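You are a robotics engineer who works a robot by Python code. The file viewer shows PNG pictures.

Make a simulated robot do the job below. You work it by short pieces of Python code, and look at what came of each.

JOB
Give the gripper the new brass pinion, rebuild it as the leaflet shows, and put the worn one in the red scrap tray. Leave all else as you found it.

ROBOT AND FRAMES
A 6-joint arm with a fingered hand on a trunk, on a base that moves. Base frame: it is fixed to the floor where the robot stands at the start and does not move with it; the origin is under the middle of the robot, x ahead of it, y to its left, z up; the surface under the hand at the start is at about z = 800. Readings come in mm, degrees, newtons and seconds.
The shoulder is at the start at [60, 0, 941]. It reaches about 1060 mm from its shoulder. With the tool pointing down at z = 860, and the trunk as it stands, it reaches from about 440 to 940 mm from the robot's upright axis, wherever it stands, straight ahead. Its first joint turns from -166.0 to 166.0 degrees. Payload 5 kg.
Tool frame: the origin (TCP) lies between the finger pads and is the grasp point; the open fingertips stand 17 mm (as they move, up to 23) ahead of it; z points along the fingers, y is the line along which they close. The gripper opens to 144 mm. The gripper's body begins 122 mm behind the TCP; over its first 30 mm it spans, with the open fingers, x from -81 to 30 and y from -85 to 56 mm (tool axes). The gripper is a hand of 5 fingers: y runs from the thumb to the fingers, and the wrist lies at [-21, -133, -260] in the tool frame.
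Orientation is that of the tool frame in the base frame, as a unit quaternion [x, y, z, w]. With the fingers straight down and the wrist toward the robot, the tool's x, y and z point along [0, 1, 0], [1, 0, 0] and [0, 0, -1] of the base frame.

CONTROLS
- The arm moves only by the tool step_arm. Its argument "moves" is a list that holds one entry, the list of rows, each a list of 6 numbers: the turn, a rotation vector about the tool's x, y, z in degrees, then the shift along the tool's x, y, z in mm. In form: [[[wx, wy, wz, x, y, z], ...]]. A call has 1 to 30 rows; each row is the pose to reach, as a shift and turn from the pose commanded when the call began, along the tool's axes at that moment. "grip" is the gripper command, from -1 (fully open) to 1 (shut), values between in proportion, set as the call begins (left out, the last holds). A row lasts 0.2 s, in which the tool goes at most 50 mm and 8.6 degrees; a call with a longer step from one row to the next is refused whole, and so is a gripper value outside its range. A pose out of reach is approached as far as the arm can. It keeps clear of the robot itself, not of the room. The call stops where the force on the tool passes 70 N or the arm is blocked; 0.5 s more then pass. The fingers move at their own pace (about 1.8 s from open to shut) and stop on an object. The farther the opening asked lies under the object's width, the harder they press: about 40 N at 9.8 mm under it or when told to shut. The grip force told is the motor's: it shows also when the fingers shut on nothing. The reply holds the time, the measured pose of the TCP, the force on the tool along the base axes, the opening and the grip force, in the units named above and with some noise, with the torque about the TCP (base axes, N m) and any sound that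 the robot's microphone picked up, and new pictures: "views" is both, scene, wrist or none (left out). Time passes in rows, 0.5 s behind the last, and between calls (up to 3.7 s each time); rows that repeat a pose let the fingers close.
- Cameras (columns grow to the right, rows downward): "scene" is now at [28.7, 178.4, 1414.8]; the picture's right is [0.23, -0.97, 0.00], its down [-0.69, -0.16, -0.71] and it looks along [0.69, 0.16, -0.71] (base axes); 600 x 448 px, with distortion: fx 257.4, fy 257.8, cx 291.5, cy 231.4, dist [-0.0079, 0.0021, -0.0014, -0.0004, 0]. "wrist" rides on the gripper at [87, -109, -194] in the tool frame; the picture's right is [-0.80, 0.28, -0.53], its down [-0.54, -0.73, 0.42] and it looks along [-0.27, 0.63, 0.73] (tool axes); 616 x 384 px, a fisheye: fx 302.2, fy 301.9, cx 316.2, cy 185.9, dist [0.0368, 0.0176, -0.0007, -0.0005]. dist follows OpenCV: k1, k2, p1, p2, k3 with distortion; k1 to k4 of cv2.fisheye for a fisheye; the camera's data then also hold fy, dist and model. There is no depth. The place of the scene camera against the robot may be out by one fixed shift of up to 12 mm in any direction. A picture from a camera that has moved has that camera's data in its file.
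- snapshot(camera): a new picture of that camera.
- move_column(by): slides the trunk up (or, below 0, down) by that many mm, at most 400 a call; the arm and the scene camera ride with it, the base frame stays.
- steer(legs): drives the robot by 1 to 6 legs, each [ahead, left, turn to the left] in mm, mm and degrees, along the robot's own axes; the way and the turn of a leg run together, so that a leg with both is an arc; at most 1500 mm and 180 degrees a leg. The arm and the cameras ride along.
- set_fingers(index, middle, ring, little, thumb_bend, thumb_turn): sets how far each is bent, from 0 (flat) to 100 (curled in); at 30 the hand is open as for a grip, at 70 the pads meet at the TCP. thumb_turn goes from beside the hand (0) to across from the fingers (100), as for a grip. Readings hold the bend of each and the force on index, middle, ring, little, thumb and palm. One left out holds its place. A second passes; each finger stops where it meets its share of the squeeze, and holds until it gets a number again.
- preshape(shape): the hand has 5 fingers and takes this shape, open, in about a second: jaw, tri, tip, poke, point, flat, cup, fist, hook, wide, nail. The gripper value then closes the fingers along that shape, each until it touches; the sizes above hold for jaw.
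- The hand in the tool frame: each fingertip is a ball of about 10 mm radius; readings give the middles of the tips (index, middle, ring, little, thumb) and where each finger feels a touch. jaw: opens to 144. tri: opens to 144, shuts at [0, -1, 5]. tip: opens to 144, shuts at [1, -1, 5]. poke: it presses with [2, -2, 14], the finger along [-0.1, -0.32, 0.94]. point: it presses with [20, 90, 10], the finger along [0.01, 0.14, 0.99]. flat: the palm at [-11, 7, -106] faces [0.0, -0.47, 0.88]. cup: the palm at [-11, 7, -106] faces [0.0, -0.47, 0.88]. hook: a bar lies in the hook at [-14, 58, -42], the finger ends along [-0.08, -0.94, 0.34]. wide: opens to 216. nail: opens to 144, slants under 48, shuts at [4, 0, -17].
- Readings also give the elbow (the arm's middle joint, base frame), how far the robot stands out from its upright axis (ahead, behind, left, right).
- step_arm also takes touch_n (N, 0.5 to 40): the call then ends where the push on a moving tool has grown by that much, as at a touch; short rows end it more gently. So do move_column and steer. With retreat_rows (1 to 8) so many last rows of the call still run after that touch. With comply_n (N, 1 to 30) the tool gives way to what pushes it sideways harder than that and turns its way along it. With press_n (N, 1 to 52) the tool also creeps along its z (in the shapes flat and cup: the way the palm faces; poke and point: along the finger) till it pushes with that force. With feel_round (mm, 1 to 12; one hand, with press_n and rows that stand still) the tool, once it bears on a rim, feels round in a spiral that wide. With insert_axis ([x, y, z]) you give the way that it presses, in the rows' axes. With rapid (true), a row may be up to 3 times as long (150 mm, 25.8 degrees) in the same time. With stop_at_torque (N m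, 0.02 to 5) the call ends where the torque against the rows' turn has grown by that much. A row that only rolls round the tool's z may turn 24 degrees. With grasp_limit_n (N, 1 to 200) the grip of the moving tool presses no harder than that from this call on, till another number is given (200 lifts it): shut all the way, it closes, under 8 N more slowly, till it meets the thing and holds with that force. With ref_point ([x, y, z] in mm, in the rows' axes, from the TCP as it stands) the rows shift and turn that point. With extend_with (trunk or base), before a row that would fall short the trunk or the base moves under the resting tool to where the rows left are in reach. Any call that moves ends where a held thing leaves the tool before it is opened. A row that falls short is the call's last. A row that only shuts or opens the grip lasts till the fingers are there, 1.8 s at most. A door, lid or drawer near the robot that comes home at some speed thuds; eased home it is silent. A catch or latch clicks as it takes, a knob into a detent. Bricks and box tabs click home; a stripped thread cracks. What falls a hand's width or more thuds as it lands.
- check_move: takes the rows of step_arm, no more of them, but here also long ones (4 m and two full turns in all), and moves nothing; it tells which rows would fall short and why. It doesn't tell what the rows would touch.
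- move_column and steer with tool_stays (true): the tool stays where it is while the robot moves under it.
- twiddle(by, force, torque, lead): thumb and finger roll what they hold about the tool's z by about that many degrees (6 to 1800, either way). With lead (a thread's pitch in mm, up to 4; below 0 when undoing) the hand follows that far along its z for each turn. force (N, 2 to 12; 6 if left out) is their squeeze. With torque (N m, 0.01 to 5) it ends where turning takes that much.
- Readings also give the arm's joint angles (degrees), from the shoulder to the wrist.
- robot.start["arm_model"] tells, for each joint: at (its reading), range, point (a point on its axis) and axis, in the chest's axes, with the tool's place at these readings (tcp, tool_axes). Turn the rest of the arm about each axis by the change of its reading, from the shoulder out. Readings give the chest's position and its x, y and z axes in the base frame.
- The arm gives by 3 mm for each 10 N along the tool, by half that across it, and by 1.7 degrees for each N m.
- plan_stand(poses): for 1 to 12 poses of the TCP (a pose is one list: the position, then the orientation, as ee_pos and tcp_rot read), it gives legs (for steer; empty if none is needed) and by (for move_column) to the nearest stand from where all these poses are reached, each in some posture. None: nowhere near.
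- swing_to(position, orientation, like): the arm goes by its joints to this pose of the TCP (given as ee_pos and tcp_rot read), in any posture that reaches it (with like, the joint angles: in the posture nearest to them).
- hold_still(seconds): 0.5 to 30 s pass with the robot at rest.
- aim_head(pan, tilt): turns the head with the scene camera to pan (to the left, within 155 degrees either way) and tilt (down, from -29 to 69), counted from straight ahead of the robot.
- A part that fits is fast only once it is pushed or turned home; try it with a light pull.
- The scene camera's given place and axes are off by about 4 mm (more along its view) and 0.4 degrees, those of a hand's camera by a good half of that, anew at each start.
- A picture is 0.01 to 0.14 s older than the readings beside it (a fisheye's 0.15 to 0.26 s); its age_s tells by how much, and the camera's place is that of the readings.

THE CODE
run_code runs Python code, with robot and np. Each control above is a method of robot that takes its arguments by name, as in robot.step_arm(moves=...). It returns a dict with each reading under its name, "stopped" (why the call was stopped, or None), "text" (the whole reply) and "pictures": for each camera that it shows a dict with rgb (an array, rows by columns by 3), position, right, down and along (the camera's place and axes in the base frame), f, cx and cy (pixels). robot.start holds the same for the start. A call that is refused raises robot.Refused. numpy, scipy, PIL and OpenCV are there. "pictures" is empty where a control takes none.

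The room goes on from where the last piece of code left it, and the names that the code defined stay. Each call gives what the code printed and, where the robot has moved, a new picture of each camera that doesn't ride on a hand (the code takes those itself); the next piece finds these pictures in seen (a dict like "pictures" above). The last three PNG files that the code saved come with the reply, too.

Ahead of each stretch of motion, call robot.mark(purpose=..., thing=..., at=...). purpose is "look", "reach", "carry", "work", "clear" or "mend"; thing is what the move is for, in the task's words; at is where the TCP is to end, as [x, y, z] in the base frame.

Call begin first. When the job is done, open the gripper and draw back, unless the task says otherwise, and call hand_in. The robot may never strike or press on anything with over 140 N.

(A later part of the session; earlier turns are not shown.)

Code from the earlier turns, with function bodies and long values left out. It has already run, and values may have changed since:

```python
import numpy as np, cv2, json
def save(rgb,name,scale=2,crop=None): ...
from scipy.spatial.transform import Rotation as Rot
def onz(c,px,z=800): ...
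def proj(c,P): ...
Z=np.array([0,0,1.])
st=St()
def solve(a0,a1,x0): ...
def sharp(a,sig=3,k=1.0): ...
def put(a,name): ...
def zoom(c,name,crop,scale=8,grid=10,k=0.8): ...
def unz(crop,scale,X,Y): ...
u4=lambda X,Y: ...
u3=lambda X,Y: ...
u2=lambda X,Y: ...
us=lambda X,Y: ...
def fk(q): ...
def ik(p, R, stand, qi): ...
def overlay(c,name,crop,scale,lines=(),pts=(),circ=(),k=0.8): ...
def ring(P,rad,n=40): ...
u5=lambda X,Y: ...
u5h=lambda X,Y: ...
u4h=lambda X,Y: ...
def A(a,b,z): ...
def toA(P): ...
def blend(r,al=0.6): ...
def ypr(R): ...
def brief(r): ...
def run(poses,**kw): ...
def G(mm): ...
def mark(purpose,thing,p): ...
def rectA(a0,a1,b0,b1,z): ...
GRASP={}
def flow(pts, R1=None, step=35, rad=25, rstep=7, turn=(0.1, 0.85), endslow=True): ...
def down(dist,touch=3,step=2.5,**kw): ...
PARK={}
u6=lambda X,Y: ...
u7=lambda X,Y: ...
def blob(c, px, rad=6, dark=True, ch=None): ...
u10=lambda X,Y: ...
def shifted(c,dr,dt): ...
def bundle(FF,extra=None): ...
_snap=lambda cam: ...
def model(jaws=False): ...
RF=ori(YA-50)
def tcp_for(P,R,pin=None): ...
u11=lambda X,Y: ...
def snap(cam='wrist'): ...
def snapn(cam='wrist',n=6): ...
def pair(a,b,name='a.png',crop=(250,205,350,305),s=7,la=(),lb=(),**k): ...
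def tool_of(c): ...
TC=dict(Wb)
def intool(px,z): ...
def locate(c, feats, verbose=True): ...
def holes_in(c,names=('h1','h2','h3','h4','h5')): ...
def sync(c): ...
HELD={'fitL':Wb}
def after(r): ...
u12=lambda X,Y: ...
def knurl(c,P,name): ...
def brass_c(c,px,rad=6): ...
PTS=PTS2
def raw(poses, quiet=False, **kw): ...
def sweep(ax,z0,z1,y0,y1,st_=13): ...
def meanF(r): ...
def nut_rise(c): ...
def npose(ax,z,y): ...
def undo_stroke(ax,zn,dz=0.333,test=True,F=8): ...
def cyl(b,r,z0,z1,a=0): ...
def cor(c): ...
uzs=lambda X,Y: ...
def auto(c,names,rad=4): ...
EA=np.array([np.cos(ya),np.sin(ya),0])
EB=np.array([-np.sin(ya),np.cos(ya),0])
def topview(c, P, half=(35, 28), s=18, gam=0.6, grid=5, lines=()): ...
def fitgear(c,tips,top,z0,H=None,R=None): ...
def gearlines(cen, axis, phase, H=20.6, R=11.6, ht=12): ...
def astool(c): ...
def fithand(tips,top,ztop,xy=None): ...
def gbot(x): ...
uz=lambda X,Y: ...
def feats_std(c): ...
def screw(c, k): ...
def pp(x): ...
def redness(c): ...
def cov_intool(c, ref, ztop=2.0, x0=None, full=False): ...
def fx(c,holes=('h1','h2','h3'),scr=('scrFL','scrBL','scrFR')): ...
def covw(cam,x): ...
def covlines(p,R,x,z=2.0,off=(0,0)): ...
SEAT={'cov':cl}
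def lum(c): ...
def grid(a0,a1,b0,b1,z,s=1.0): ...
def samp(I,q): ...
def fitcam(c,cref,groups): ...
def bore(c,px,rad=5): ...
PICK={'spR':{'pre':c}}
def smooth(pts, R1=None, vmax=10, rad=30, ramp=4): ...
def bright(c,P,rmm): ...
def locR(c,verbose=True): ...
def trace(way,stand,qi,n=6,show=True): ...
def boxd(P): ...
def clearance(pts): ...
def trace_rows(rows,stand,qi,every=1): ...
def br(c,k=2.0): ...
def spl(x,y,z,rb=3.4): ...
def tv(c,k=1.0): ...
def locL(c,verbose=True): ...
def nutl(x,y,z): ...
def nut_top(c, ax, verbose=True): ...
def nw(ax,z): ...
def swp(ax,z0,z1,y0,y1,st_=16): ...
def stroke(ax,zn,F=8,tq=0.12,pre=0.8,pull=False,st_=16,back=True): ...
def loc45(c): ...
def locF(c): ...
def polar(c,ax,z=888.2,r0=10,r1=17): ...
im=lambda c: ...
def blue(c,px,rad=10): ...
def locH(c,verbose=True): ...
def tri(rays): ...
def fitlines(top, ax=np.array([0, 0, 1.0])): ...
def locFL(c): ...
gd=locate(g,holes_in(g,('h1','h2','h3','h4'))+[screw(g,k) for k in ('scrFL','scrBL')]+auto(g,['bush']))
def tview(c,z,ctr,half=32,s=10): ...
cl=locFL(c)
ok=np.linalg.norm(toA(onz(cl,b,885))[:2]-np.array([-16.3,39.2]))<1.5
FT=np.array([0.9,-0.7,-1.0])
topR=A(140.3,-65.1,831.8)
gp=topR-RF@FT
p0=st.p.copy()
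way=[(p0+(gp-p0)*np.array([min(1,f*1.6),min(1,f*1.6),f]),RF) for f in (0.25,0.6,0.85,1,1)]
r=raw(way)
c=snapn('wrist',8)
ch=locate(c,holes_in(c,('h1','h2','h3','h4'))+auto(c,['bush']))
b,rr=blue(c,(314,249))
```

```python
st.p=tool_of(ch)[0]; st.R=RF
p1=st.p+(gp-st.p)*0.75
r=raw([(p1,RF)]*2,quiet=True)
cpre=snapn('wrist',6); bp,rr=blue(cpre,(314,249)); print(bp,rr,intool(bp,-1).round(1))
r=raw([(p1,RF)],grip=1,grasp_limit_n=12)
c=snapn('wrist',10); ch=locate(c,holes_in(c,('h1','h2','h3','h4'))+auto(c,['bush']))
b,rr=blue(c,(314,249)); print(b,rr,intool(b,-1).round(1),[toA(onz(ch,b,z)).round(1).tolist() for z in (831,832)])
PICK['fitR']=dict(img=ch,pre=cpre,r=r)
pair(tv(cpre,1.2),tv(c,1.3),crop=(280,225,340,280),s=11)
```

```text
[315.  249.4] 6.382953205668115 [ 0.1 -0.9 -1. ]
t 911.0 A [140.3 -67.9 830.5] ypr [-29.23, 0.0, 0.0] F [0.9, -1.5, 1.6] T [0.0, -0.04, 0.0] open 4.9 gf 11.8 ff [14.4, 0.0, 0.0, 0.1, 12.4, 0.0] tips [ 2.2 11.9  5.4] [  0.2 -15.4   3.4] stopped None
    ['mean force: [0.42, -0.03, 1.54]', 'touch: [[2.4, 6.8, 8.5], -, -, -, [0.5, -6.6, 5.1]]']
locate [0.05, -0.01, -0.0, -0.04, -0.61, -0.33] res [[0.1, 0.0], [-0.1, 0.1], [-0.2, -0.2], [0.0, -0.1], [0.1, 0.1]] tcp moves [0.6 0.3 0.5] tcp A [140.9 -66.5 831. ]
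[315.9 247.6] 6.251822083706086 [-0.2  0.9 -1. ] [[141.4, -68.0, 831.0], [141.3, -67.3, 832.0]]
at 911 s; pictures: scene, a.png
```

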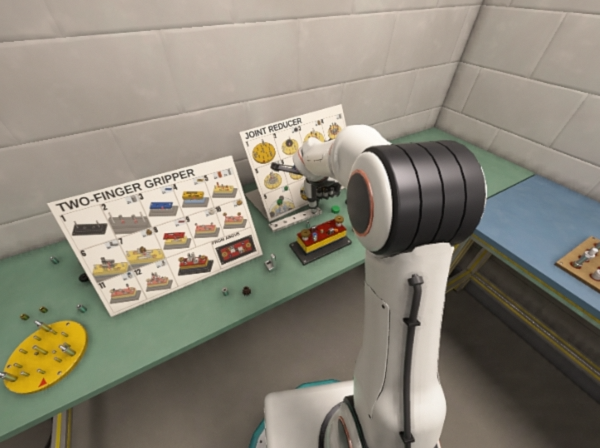

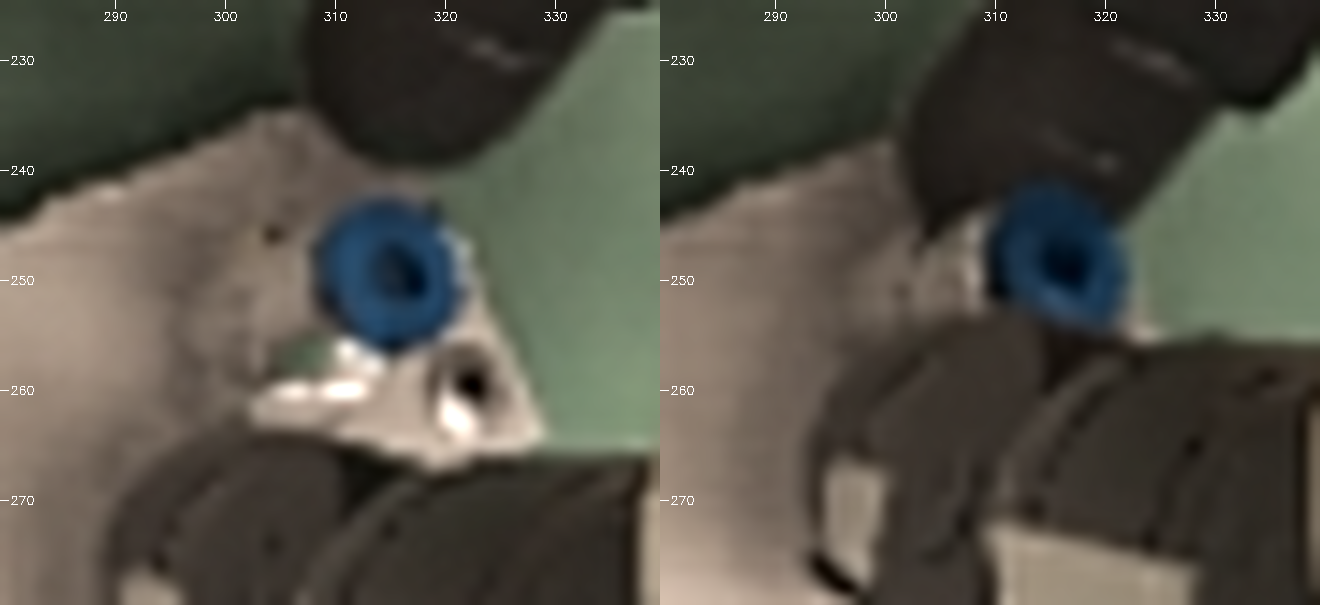

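```python
st.p=tool_of(ch)[0]; st.R=RF; p0=st.p.copy()
TIP=np.array([0.3,-1.6,25.3]); Rt=RF@Rot.from_euler('x',-2.5,degrees=True).as_matrix()
holeR=A(17.5,-37.6,863.8)
fin=holeR-Z*6-Rt@TIP; print(toA(fin))
mark('carry','blue-top fitting',fin)
w1=[(p0+Z*z,RF) for z in (2,6,12)]
st.p=p0+Z*12
hov=fin+Z*23
w2=flow([p0+Z*35,A(80,-52,912),hov+Z*8+EA*14-EB*3,hov],Rt,step=24,rad=30)
st.p=p0
print([toA(p).round(0).tolist() for p,R in w1+w2])
r=raw(w1+w2+[w2[-1]])
c=snapn('wrist',12); save(c['rgb'],'b.png',2)
b,rr=blue(c,(315,248)); print(b,rr,intool(b,-1).round(1))
def locFR(c):
    F=holes_in(c,('h1','h2','h3','h4','h5'))+[screw(c,k) for k in ('scrBL',)]+auto(c,['bush'])
    c1=locate(c,F,False); return locate(c,F+[(PTS['pin'],bright(c1,PTS['pin'],4))])
cl=locFR(c)
overlay(dict(cl,rgb=np.clip(cl['rgb']*1.5,0,255)),'a.png',(270,225,340,285),14,[ring(holeR,4.5)])
```

```text
[ 17.6 -38.2 883.1]
[[141.0, -66.0, 833.0], [141.0, -66.0, 837.0], [141.0, -66.0, 843.0], [140.0, -66.0, 851.0], [135.0, -65.0, 866.0], [119.0, -61.0, 882.0], [101.0, -57.0, 896.0], [82.0, -52.0, 907.0], [60.0, -48.0, 913.0], [38.0, -43.0, 913.0], [24.0, -39.0, 909.0], [18.0, -38.0, 906.0]]
t 913.8 A [ 14.2 -37.4 905.5] ypr [-29.33, 0.22, -2.12] F [0.4, 0.4, 0.4] T [0.0, -0.01, -0.01] open 5.3 gf 11.9 ff [12.5, 0.0, 0.1, 0.0, 12.8, 0.0] tips [ 2.2 11.9  5.4] [  1.  -15.1   3.9] stopped None
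    ['touch: [[2.2, 4.5, 6.5], -, -, -, [0.9, -6.9, 5.2]]']
[314.7 247.3] 6.14405561188698 [ 0.9  0.6 -1. ]
locate [0.03, -0.1, -0.09, -0.4, -1.43, 0.94] res [[-0.3, -0.0], [-0.1, 0.2], [-0.1, 0.0], [0.0, 0.2], [0.1, 0.3], [-0.0, -0.2], [-0.0, 0.0], [0.3, -0.8]] tcp moves [ 1.9  0.3 -0.4] tcp A [ 16.  -38.7 904.6]
at 914 s; pictures: scene, b.png, a.png
```

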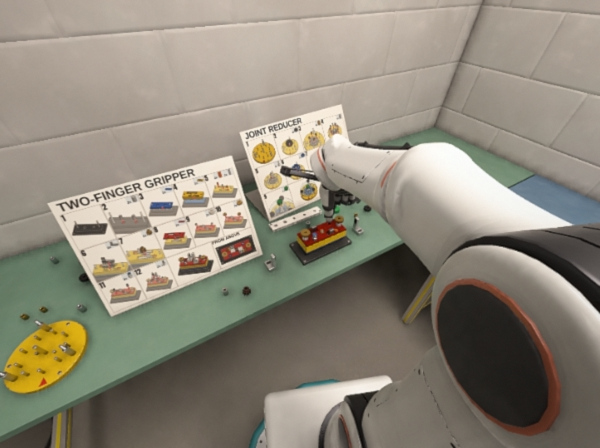

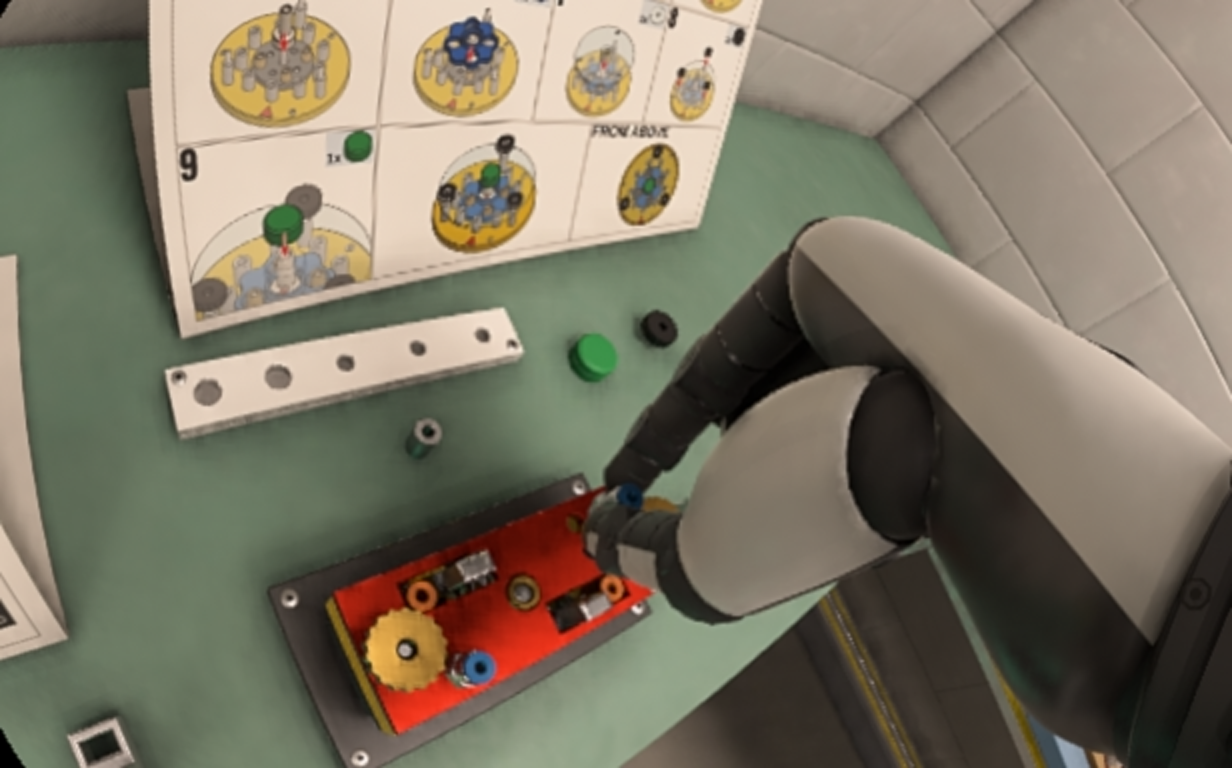

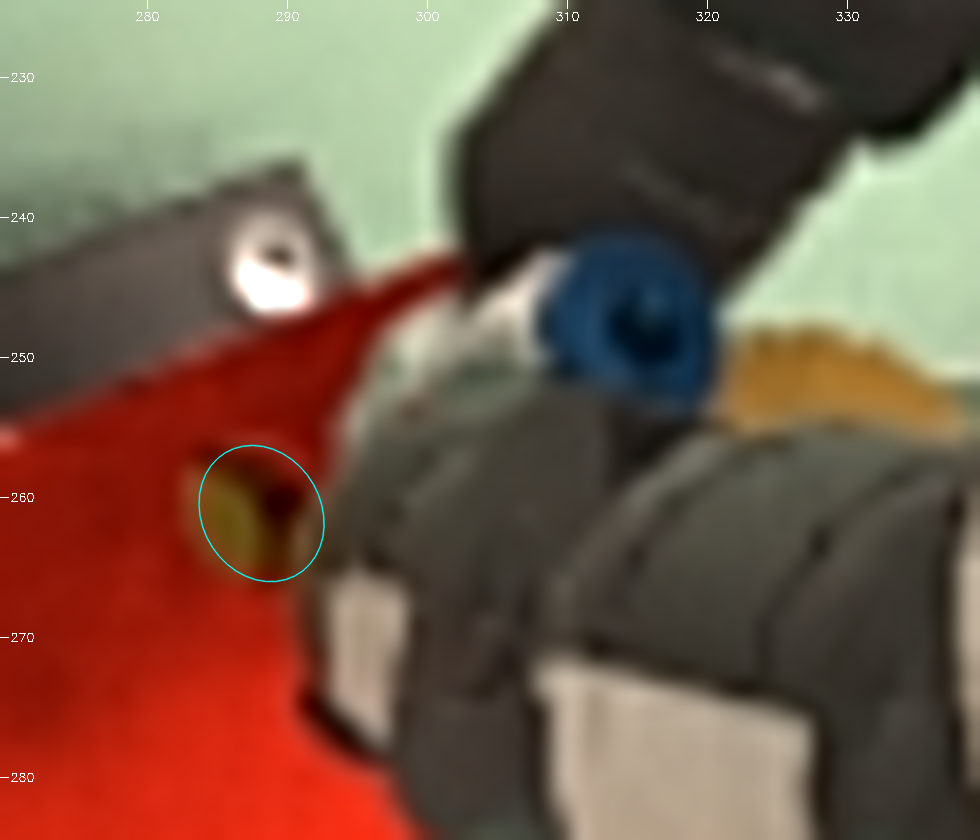

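```python
hexH=np.array([1.8,-3.6,16.5]); px=proj(TC,hexH)[0]; print(px)
hexN=intool(px+np.array([0.6,-1.3]),16.5); capN=intool(np.array([314.7,247.5]),-1)
ax=(hexN-capN)/np.linalg.norm(hexN-capN); print(hexN.round(1),capN.round(1),ax.round(3),(capN+ax*26.5).round(1))
crop=(284,234,326,268)
a1=overlay(tv(HELD['fitL'],1.3),None,crop,16,fitlines(intool((312.9,251.2),-1.5))[1:]); a2=overlay(tv(c,1.4),None,crop,16,fitlines(intool((315.1,247.3),-1.5),ax)[1:])
a3=overlay(tv(HELD['fitL'],1.3),None,crop,16); a4=overlay(tv(c,1.4),None,crop,16)
put(np.vstack([np.hstack([a1,a2]),np.hstack([a3,a4])]),'a.png')
b,rr=blue(c,proj(cl,A(-16.5,38.5,885))[0]); print('fitL',toA(tri([(cl,b),(SEAT['fitL']['c'],np.array([311.6,249.1]))])))
g=GRASP['fitR']['pre']; gR=locate(g,holes_in(g,('h1','h2','h3','h4','h5'))+[screw(g,'scrBL')]+auto(g,['bush']))
b0,rr=blue(g,proj(gR,A(-16.5,38.5,885))[0]); print('fitL old',toA(tri([(gR,b0),(gd,np.array([311.1,253.2]))])), toA(onz(gR,b0,884)),toA(onz(cl,b,884)))
b0,rr=blue(g,(314,253)); print('fitR old',[toA(onz(gR,b0,z)).round(1) for z in (883,884,885)])
```

```text
[301.  256.7]
[ 1.7 -2.3 16.5] [ 0.9  0.4 -1. ] [ 0.  -0.2  1. ] [ 2.1 -3.6 25.2]
fitL [-16.3  38.5 883.5]
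locate [0.02, 0.03, -0.04, 0.51, -0.03, -0.57] res [[-0.2, 0.0], [0.0, 0.1], [-0.2, 0.1], [0.1, 0.0], [0.0, -0.1], [0.0, 0.0], [0.2, -0.1]] tcp moves [-0.2 -0.2  0.8] tcp A [ 20.4 -39.8 883.5]
fitL old [-16.9  38.  882.5] [-16.6  38.5 884. ] [-16.2  38.7 884. ]
fitR old [array([ 17.2, -38.1, 883. ]), array([ 17.2, -37.4, 884. ]), array([ 17.2, -36.6, 885. ])]
at 914 s; pictures: a.png
```

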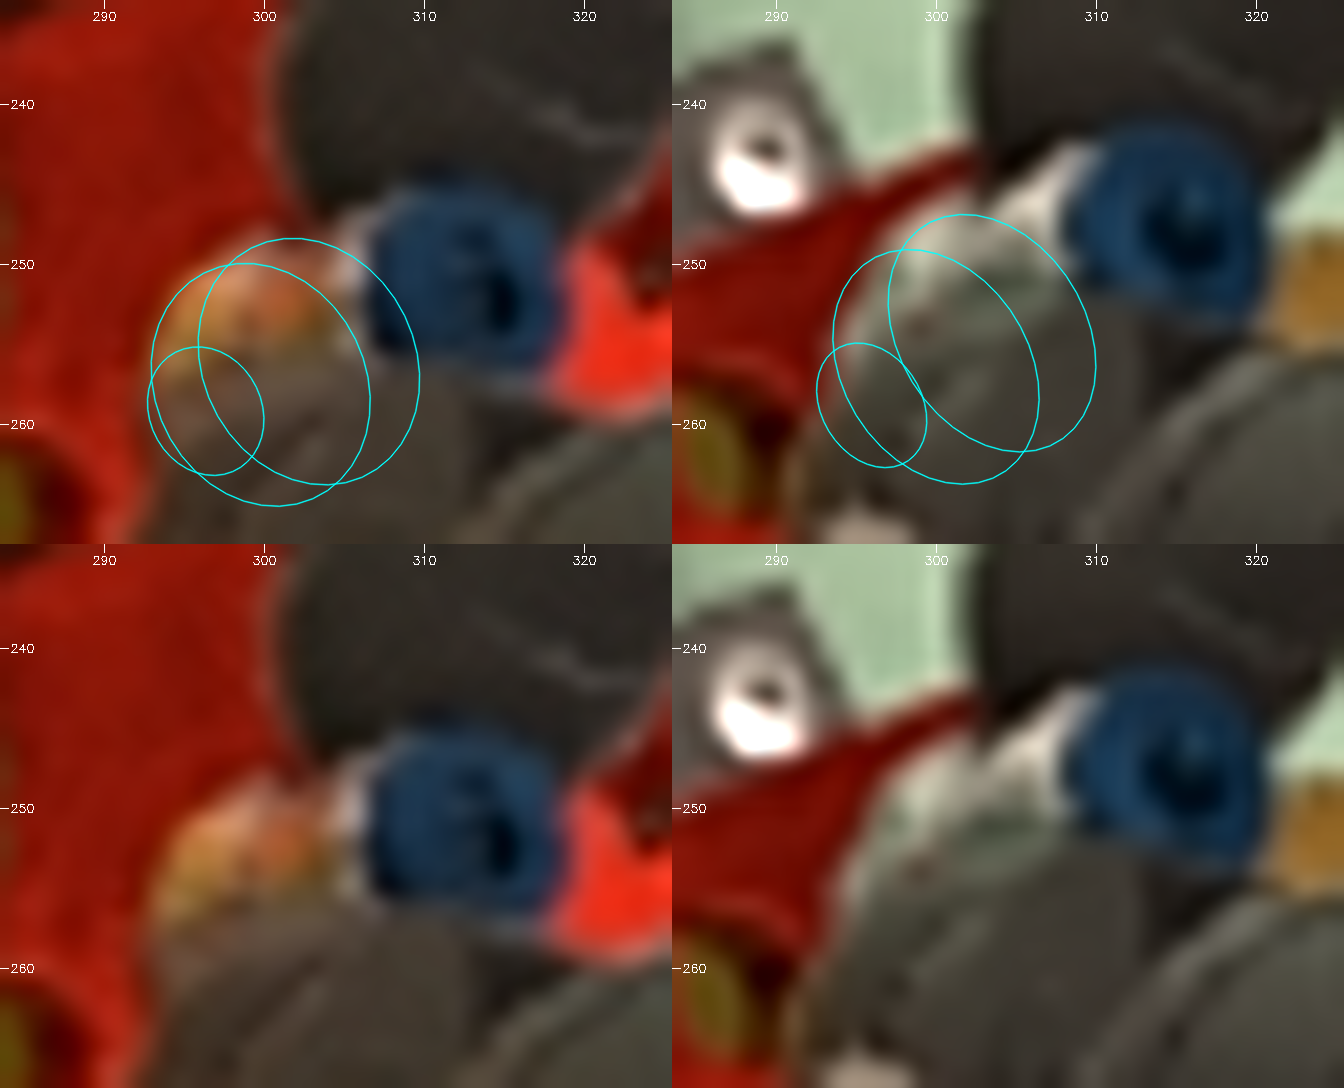

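```python
holeR=A(17.6,-37.2,863.8); TIP=np.array([1.8,-3.1,25.2]); Rprev=Rt
Rt=RF@Rot.from_euler('x',-5.0,degrees=True).as_matrix()
st.p=tool_of(cl)[0]; st.R=Rprev
tgt=holeR+Z*3.5-Rt@TIP; print(toA(tgt))
way=smooth([tgt+Z*5,tgt],Rt,vmax=6,rad=4,ramp=2)
r=raw(way+[way[-1]])
c=snapn('wrist',10); cl=locFR(c)
p,R=tool_of(cl); print('tip',toA(p+R@TIP),ypr(R),ypr(Rt))
b,rr=blue(c,(315,248)); print(b,rr)
overlay(dict(cl,rgb=np.clip(cl['rgb']*1.5,0,255)),'a.png',(270,225,340,285),14,[ring(holeR,4.5)])
```

```text
[ 16.8 -39.  892.7]
t 915.2 A [ 17.9 -38.5 891.7] ypr [-29.17, 0.04, -4.68] F [-0.6, 0.2, -0.2] T [-0.01, -0.02, -0.01] open 5.3 gf 12.4 ff [12.7, 0.0, 0.1, 0.0, 12.7, 0.0] tips [ 2.2 11.9  5.4] [  1.  -15.1   3.9] stopped None
    ['touch: [[1.3, 4.8, 6.8], -, -, -, [1.3, -7.0, 5.7]]']
locate [-0.0, -0.11, -0.11, -0.29, -0.89, 0.19] res [[-0.1, 0.1], [-0.2, 0.1], [-0.1, 0.2], [-0.1, 0.1], [0.1, 0.2], [-0.2, -0.4], [0.1, 0.0], [0.5, -0.3]] tcp moves [ 1.   0.5 -0.1] tcp A [ 19.3 -38.5 891.5]
tip [ 20.  -36.6 866.2] [-29.1  -0.   -4.7] [-29.1   0.   -5. ]
[314.5 247.1] 6.266336244568109
at 915 s; pictures: scene, a.png
```

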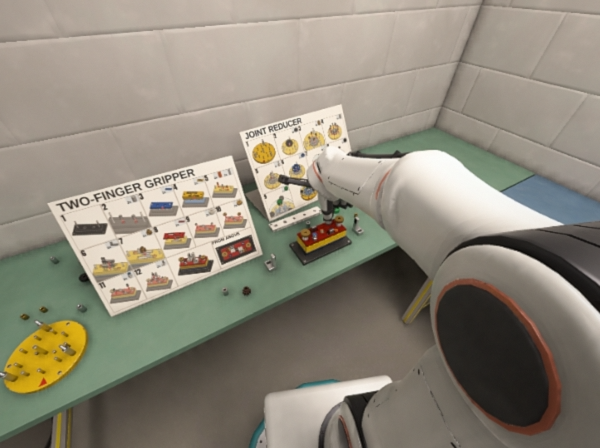

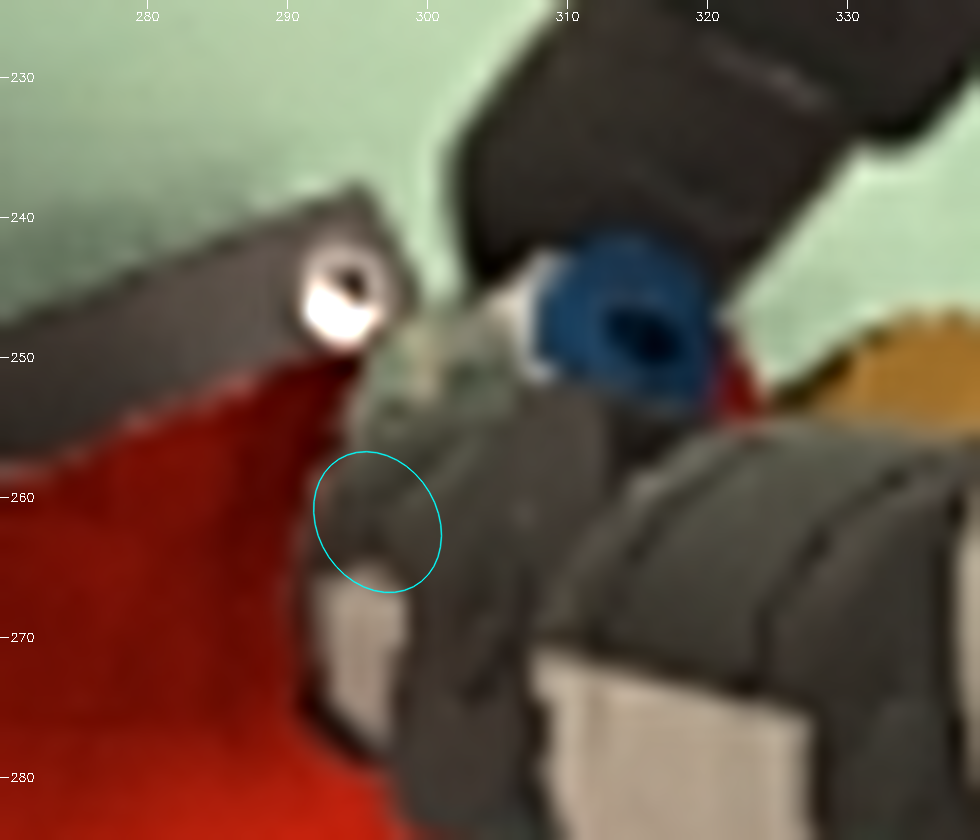

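```python
st.p=tool_of(cl)[0]; st.R=Rt; p0=st.p.copy()
d=holeR-Rt@TIP-p0; d[2]=0
r=raw([(p0+d*0.7-Z*0.3,Rt)]*2,quiet=True)
c=snapn('wrist',8); cl=locFR(c); p,R=tool_of(cl); e=holeR-(p+R@TIP); print('tip',toA(p+R@TIP)); e[2]=0
if np.linalg.norm(e)<1.3:
    st.p=p; p0=p.copy(); d=e*0.6
    r=raw([(p0+d-Z*z,Rt) for z in (1.2,2.4,3.6,4.8,5.8,6.6,6.6)],touch_n=3)
    c=snapn('wrist',8); cl=locFR(c); p,R=tool_of(cl); print('tip',toA(p+R@TIP))
b,rr=blue(c,(315,248)); print(b,rr,[toA(onz(cl,b,z)).round(1).tolist() for z in (884,886,888)])
overlay(dict(cl,rgb=np.clip(cl['rgb']*1.5,0,255)),'a.png',(270,225,340,285),14,[ring(holeR,4.5)])
```

```text
locate [0.02, -0.1, -0.05, -0.72, -1.97, 0.76] res [[-0.1, 0.1], [-0.2, 0.1], [-0.1, 0.1], [-0.0, 0.2], [0.1, 0.2], [-0.2, -0.4], [0.0, -0.0], [0.3, -0.4]] tcp moves [ 2.3  0.7 -0.1] tcp A [ 18.4 -38.7 891.9]
tip [ 19.2 -36.7 866.5]
[314.5 247.1] 6.213798295277558 [[20.4, -46.0, 884.0], [20.3, -44.3, 886.0], [20.1, -42.6, 888.0]]
at 916 s; pictures: scene, a.png
```

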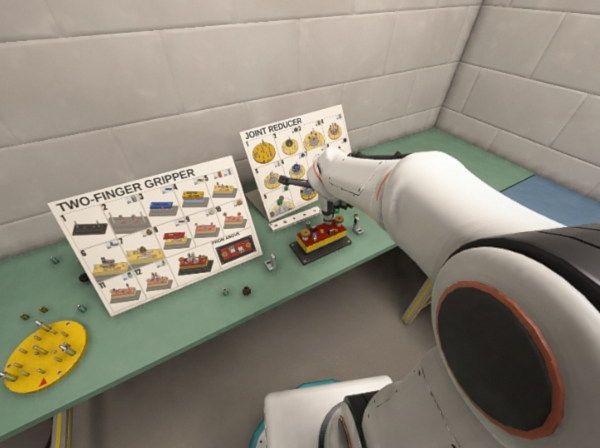

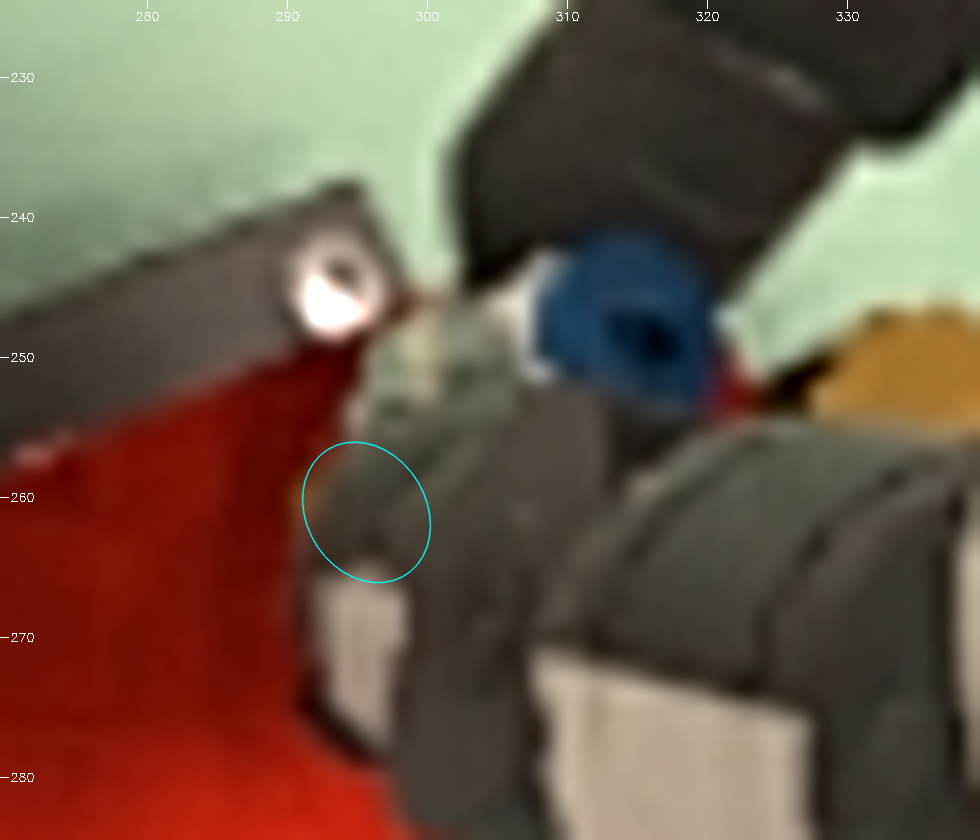

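```python
st.p=tool_of(cl)[0]; st.R=Rt; p0=st.p.copy()
d=-EA*1.5-EB*0.2
r=raw([(p0+d-Z*0.4,Rt),(p0+d-Z*1.0,Rt)]+[(p0+d-Z*z,Rt) for z in (2.2,3.4,4.6,5.8,6.6,6.6)],touch_n=2.5)
c=snapn('wrist',8); cl=locFR(c); p,R=tool_of(cl); print('tip',toA(p+R@TIP))
b,rr=blue(c,(315,248)); print(b,rr,[toA(onz(cl,b,z)).round(1).tolist() for z in (884,886,888)])
overlay(dict(cl,rgb=np.clip(cl['rgb']*1.5,0,255)),'a.png',(270,225,340,285),14,[ring(holeR,4.5)])
```

```text
t 917.8 A [ 14.3 -39.1 888.6] ypr [-29.17, 0.04, -4.68] F [-0.4, 0.2, 0.4] T [-0.02, 0.05, -0.02] open 3.0 gf 12.7 ff [10.7, 0.0, 0.1, 0.0, 11.4, 0.0] tips [ 1.7 10.4  6.3] [  0.1 -14.2   3.5] stopped stopped in row 8: the force on the tool changed by as much as was asked; the commanded pose now lies on the row's line, as far along as the tool got
    ['touch: [[1.0, 5.3, 6.1], -, -, -, [1.3, -7.0, 5.1]]', "stopped in row 8: the force on the tool changed by as much as was asked; the commanded pose now lies on the row's line, as far along as the tool got"]
locate [0.02, -0.05, -0.08, 0.36, -0.75, 0.15] res [[-0.1, -0.0], [-0.1, 0.2], [-0.1, 0.0], [0.1, 0.1], [-0.2, 0.1], [-0.1, -0.3], [0.1, -0.0], [0.5, -0.1]] tcp moves [ 0.7 -0.2  0.4] tcp A [ 15.  -38.8 888.6]
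tip [ 15.7 -36.9 863.3]
[315.1 246.9] 5.176620141584302 [[16.6, -44.0, 884.0], [16.4, -42.3, 886.0], [16.3, -40.6, 888.0]]
at 918 s; pictures: scene, a.png
```

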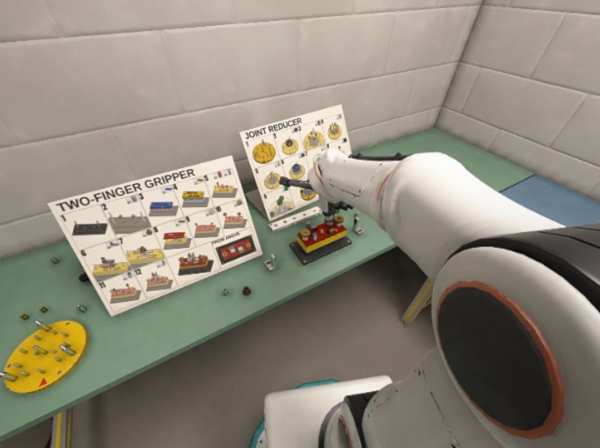

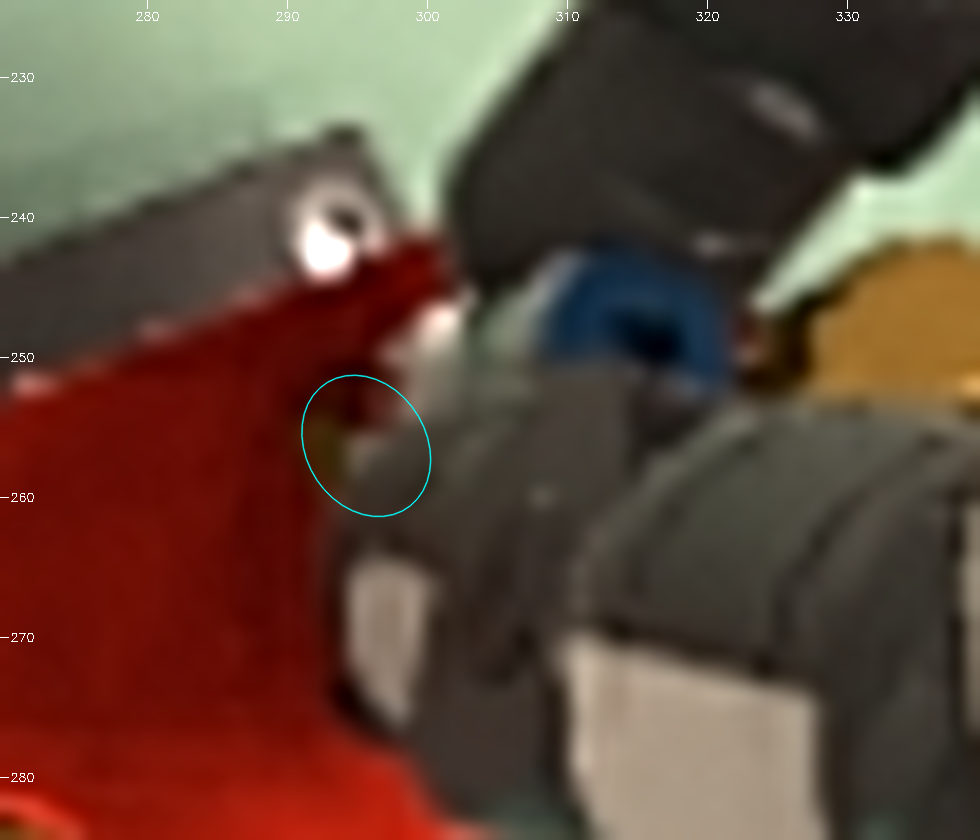

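```python
c=snapn('wrist',20); cl=locFR(c); p,R=tool_of(cl)
capN=intool(np.array([315.6,247.7]),-2.0)
hexN=intool(px+np.array([3.0,-1.0]),15.5); ax=(hexN-capN)/np.linalg.norm(hexN-capN); tipN=capN+ax*26.3
print(capN.round(1),hexN.round(1),ax.round(2),tipN.round(1),'tip A',toA(p+R@tipN),'hole in tool',(R.T@(holeR-p)).round(1))
crop=(284,234,326,268)
holeT=[(R.T@(ring(holeR,4.3)-p).T).T]
a1=overlay(tv(c,1.9),None,crop,16,fitlines(capN-ax*0.3,ax)[1:]+holeT); a2=overlay(tv(c,1.9),None,crop,16)
put(np.hstack([a1,a2]),'a.png')
```

```text
locate [0.02, -0.05, -0.08, 0.36, -0.75, 0.15] res [[-0.1, -0.0], [-0.1, 0.2], [-0.1, 0.0], [0.1, 0.1], [-0.2, 0.1], [-0.1, -0.3], [0.1, -0.0], [0.5, -0.1]] tcp moves [ 0.7 -0.2  0.4] tcp A [ 15.  -38.8 888.6]
[ 0.5  0.1 -2. ] [ 0.  -1.9 15.5] [-0.  -0.1  1. ] [-0.2 -2.9 24.1] tip A [ 14.2 -38.3 864.4] hole in tool [ 3.1 -1.6 24.8]
at 918 s; pictures: a.png
```

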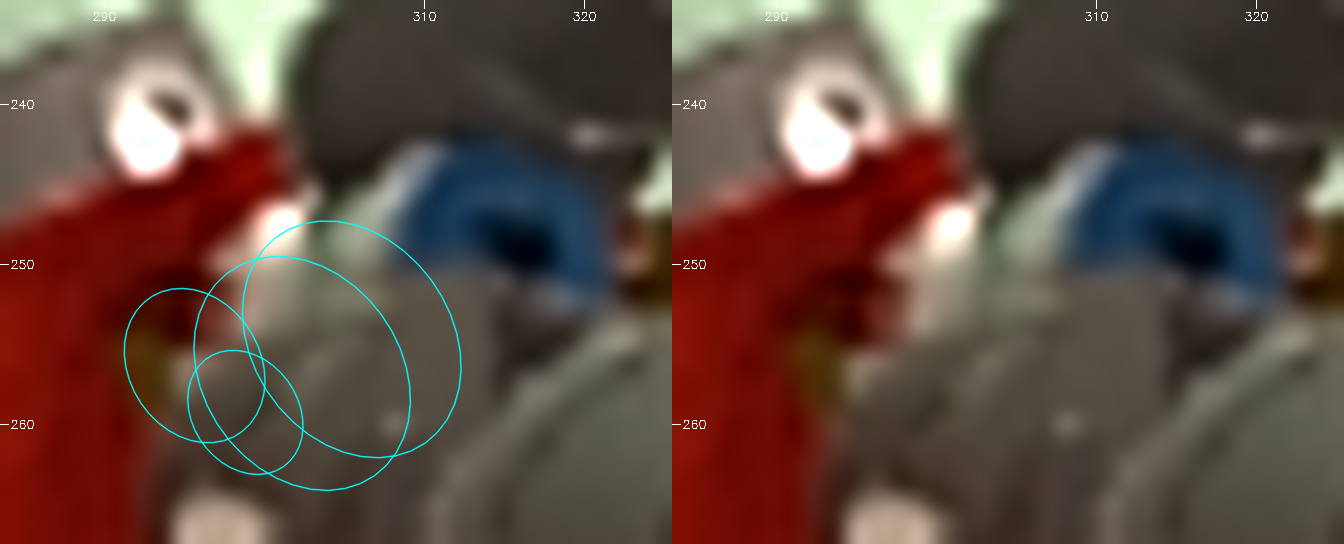

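```python
TIP=np.array([0.6,-2.8,24.6])
st.p=tool_of(cl)[0]; st.R=Rt; p0=st.p.copy()
d=EA*2.1+EB*0.5
r=raw([(p0+Z*2.0+d*0.3,Rt),(p0+Z*2.4+d,Rt),(p0+Z*0.9+d,Rt),(p0+Z*0.9+d,Rt)],quiet=True); brief(r)
c=snapn('wrist',12); cl=locFR(c); p,R=tool_of(cl); print('tip',toA(p+R@TIP),'hole in tool',(R.T@(holeR-p)).round(1))
holeT=[(R.T@(ring(holeR,4.3)-p).T).T]
a1=overlay(tv(c,1.9),None,crop,16,fitlines(capN-ax*0.3,ax)[1:]+holeT); a2=overlay(tv(c,1.9),None,crop,16)
put(np.hstack([a1,a2]),'a.png')
```

```text
t 918.6 A [ 17.1 -37.8 890.4] ypr [-29.17, 0.04, -4.68] F [-0.5, 0.3, -0.4] T [0.03, 0.03, 0.0] open 3.6 gf 11.8 ff [11.1, 0.1, 0.1, 0.1, 11.0, 0.0] tips [ 1.7 10.4  6.3] [  0.  -12.8   3.9] stopped None
    ['touch: [[0.9, 5.6, 5.8], -, -, -, [1.0, -7.3, 5.2]]']
locate [0.02, -0.04, -0.1, 0.07, -1.5, 0.46] res [[-0.1, 0.0], [-0.2, 0.2], [-0.0, 0.1], [0.0, 0.2], [0.1, 0.2], [-0.2, -0.2], [0.0, 0.0], [0.4, -0.5]] tcp moves [ 1.6 -0.   0.4] tcp A [ 17.8 -38.7 890.2]
tip [ 17.7 -37.7 865.5] hole in tool [ 0.9 -3.4 26.2]
at 919 s; pictures: scene, a.png
```

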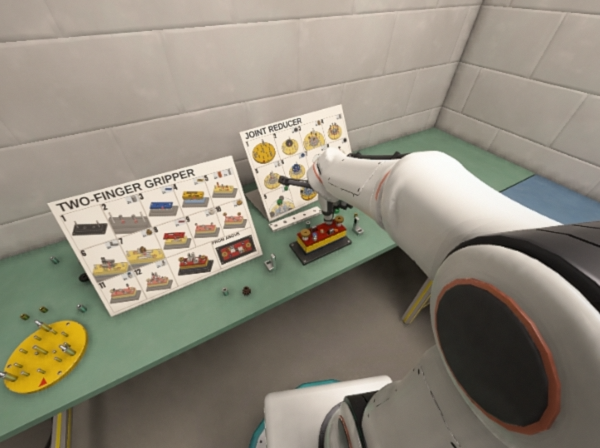

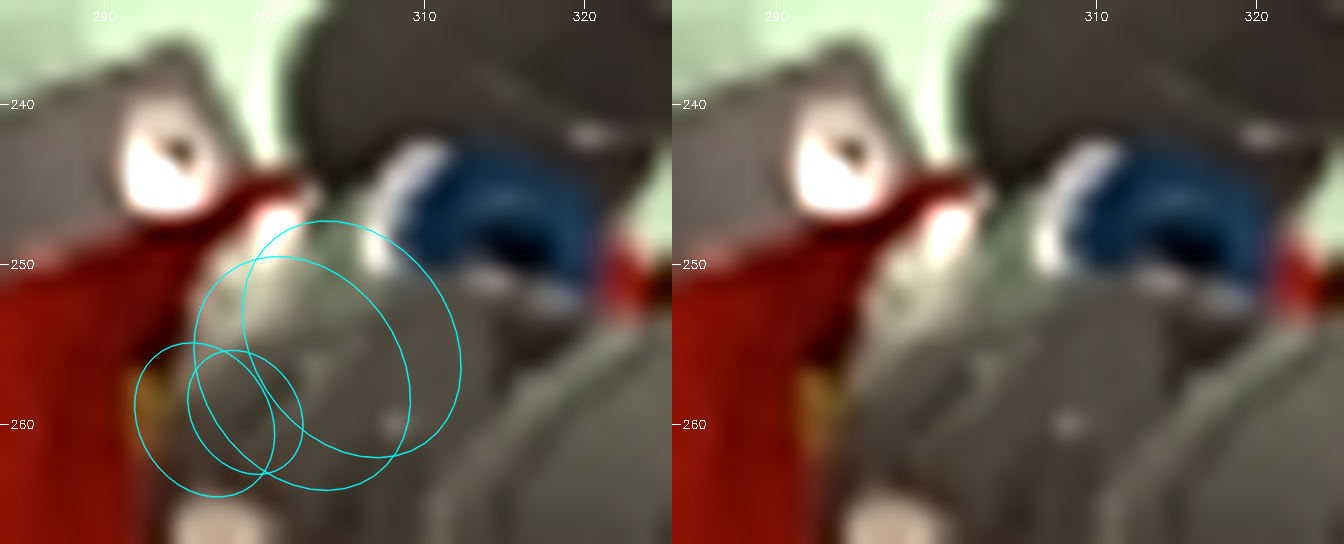

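```python
st.p=tool_of(cl)[0]; st.R=Rt; p0=st.p.copy(); d=EB*0.3
r=raw([(p0+d-Z*z,Rt) for z in (1.0,2.0,3.2,4.4,5.4,6.0,6.0)],touch_n=2.5)
c=snapn('wrist',10); cl=locFR(c); p,R=tool_of(cl); print('tip',toA(p+R@TIP),'hole in tool',(R.T@(holeR-p)).round(1))
holeT=[(R.T@(ring(holeR,4.3)-p).T).T]
a1=overlay(tv(c,1.9),None,crop,16,fitlines(capN-ax*0.3,ax)[1:]+holeT); a2=overlay(tv(c,1.9),None,crop,16)
put(np.hstack([a1,a2]),'a.png')
```

```text
t 920.1 A [ 14.8 -37.7 887.3] ypr [-29.17, 0.09, -4.83] F [1.2, 0.0, 0.6] T [-0.02, -0.03, 0.01] open 3.3 gf 11.5 ff [10.8, 0.1, 0.0, 0.0, 9.8, 0.0] tips [1.4 8.8 6.1] [ -0.2 -12.    3.9] stopped stopped in row 5: the force on the tool changed by as much as was asked; the commanded pose now lies on the row's line, as far along as the tool got
    ['touch: [[2.1, 5.1, 4.6], -, -, -, [0.2, -7.4, 4.3]]', "stopped in row 5: the force on the tool changed by as much as was asked; the commanded pose now lies on the row's line, as far along as the tool got"]
locate [-0.01, -0.08, -0.12, -0.11, -1.12, 0.45] res [[-0.1, 0.1], [-0.1, 0.2], [-0.0, -0.1], [0.0, 0.2], [-0.0, 0.3], [-0.3, -0.2], [-0.0, -0.1], [0.5, -0.5]] tcp moves [1.2 0.2 0. ] tcp A [ 16.9 -37.7 887.5]
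tip [ 16.9 -36.7 862.8] hole in tool [ 0.9 -1.9 23.6]
at 920 s; pictures: scene, a.png
```

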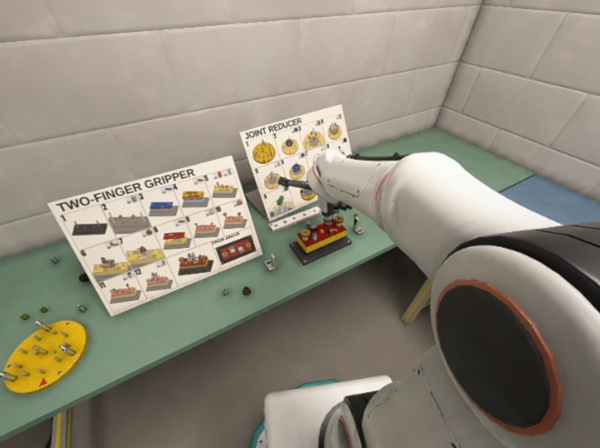

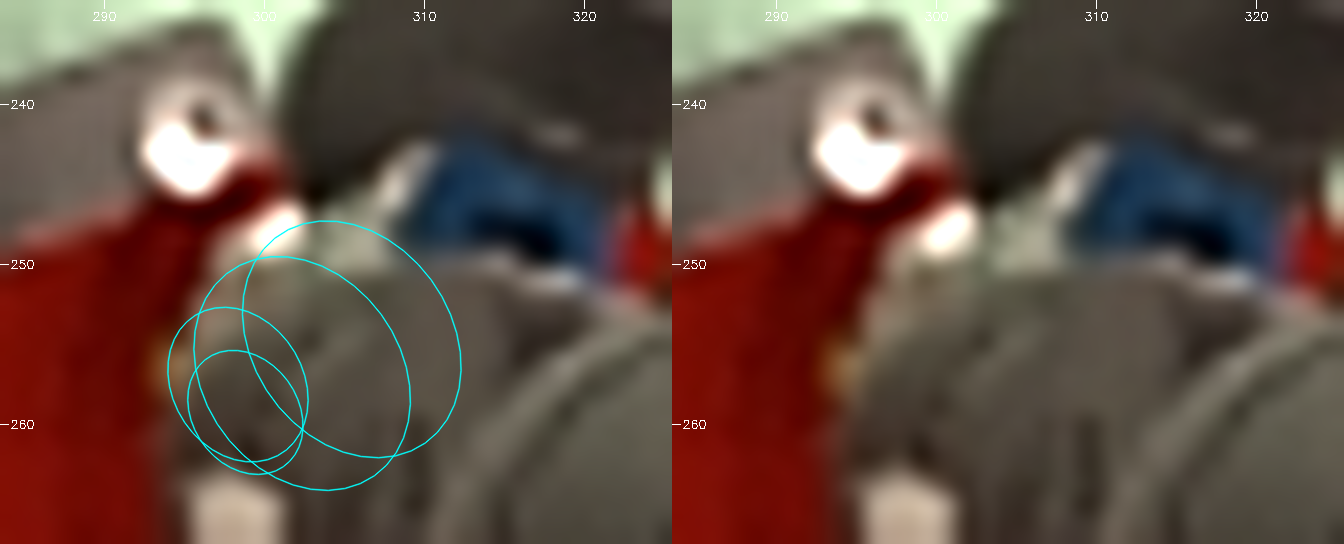

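```python
st.p=tool_of(cl)[0]; st.R=Rt
mark('work','blue-top fitting',st.p-Z*5)
r=run([(st.p,Rt)]*3,press_n=9,feel_round=2,insert_axis=[float(x) for x in Rt.T@(-Z)])
c=snapn('wrist',10); cl=locFR(c); p,R=tool_of(cl); print('tip',toA(p+R@TIP),'hole in tool',(R.T@(holeR-p)).round(1))
holeT=[(R.T@(ring(holeR,4.3)-p).T).T]
a1=overlay(tv(c,1.9),None,(280,228,330,270),14,holeT); a2=overlay(tv(GRASP['fitR']['img'],1.5),None,(280,228,330,270),14)
put(np.hstack([a1,a2]),'a.png')
```

```text
t 929.8 A [ 26.7 -32.2 881.2] ypr [-29.59, 0.05, -2.42] F [4.6, 3.0, 4.5] T [-0.24, 0.53, -0.01] open 0.9 gf 12.0 ff [0.0, 0.0, 0.0, 0.0, 0.1, 0.0] tips [2.7 5.3 5.3] [-1.4 -7.1  3.8] stopped None
    ['mean force: [1.9, 1.48, 6.25]', 'the tool went since the first touch: [7.2, 7.4, -5.3]']
locate [0.05, -0.1, -0.03, -0.71, -0.93, 0.01] res [[-0.2, 0.0], [-0.2, 0.1], [-0.0, 0.1], [-0.0, 0.1], [-0.0, -0.1], [-0.1, -0.5], [0.2, 0.1], [0.2, -0.1]] tcp moves [ 1.2  1.  -0.1] tcp A [ 26.5 -33.3 881. ]
tip [ 25.8 -31.5 856.3] hole in tool [-9.3 -3.3 17.1]
at 931 s; pictures: scene, a.png
```

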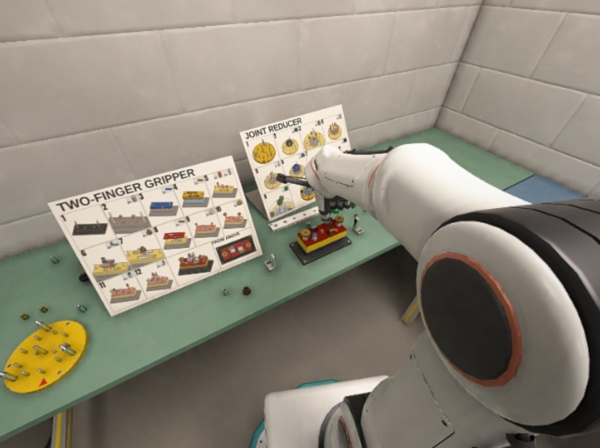

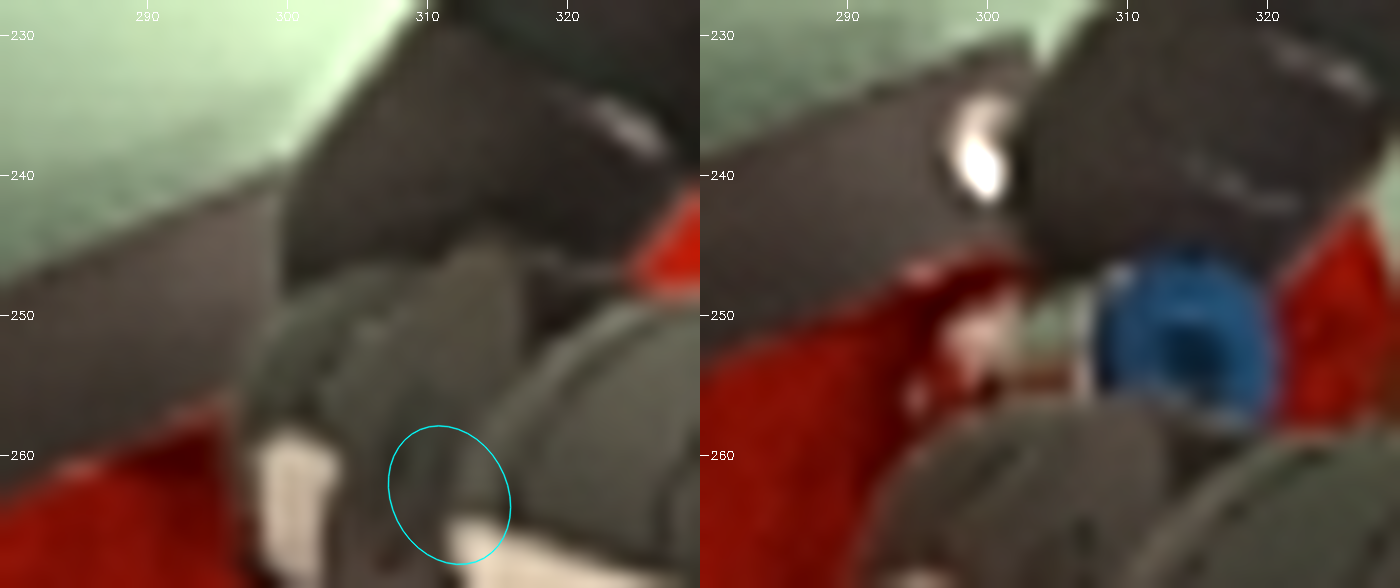

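```python
print(r['text'])
save(np.clip(c['rgb']*1.2,0,255),'a.png',2)
s=snapn('scene',12); zoom(s,'b.png',(280,180,380,270),11,10)
```

```text
time_s: 929.8
ee_pos: [660.2, -278.9, 881.2]
tcp_rot: [0.864, 0.503, 0.011, 0.018]
contact_force: [4.6, 3.0, 4.5]
mean force: [1.9, 1.48, 6.25]
torque: [-0.24, 0.53, -0.01]
opening: 0.9
grip_force: 12.0
shape: tip
bend: [71.0, 100.0, 100.0, 100.0, 71.0, 100.0]
finger forces: [0.0, 0.0, 0.0, 0.0, 0.1, 0.0]
fingertips: [[2.7, 5.3, 5.3], [-12.1, -2.4, -81.3], [-35.8, -6.0, -93.3], [-53.3, -7.9, -100.4], [-1.4, -7.1, 3.8]]
joint angles: [-1.0, -2.9, 0.0, 121.2, -46.4, 36.9, 47.4]
elbow: [142.7, -233.3, 1298.0]
joints allow a turn about the tool's z of: [200.0, -10.0]
the tool went since the first touch: [7.2, 7.4, -5.3]
trunk travel left (down, up): [-349.0, 241.0]
robot x, y, heading: [63.8, -234.1, -0.3]
stands out: [656.0, 319.0, 319.0, 319.0]
chest position: [61.4, -231.7, 939.9]
chest axes: [[1.0, -0.0071, -0.0005], [0.0071, 1.0, -0.0006], [0.0005, 0.0006, 1.0]]
head pan, tilt: [-8.0, 45.0]
at 933 s; pictures: a.png, b.png
```

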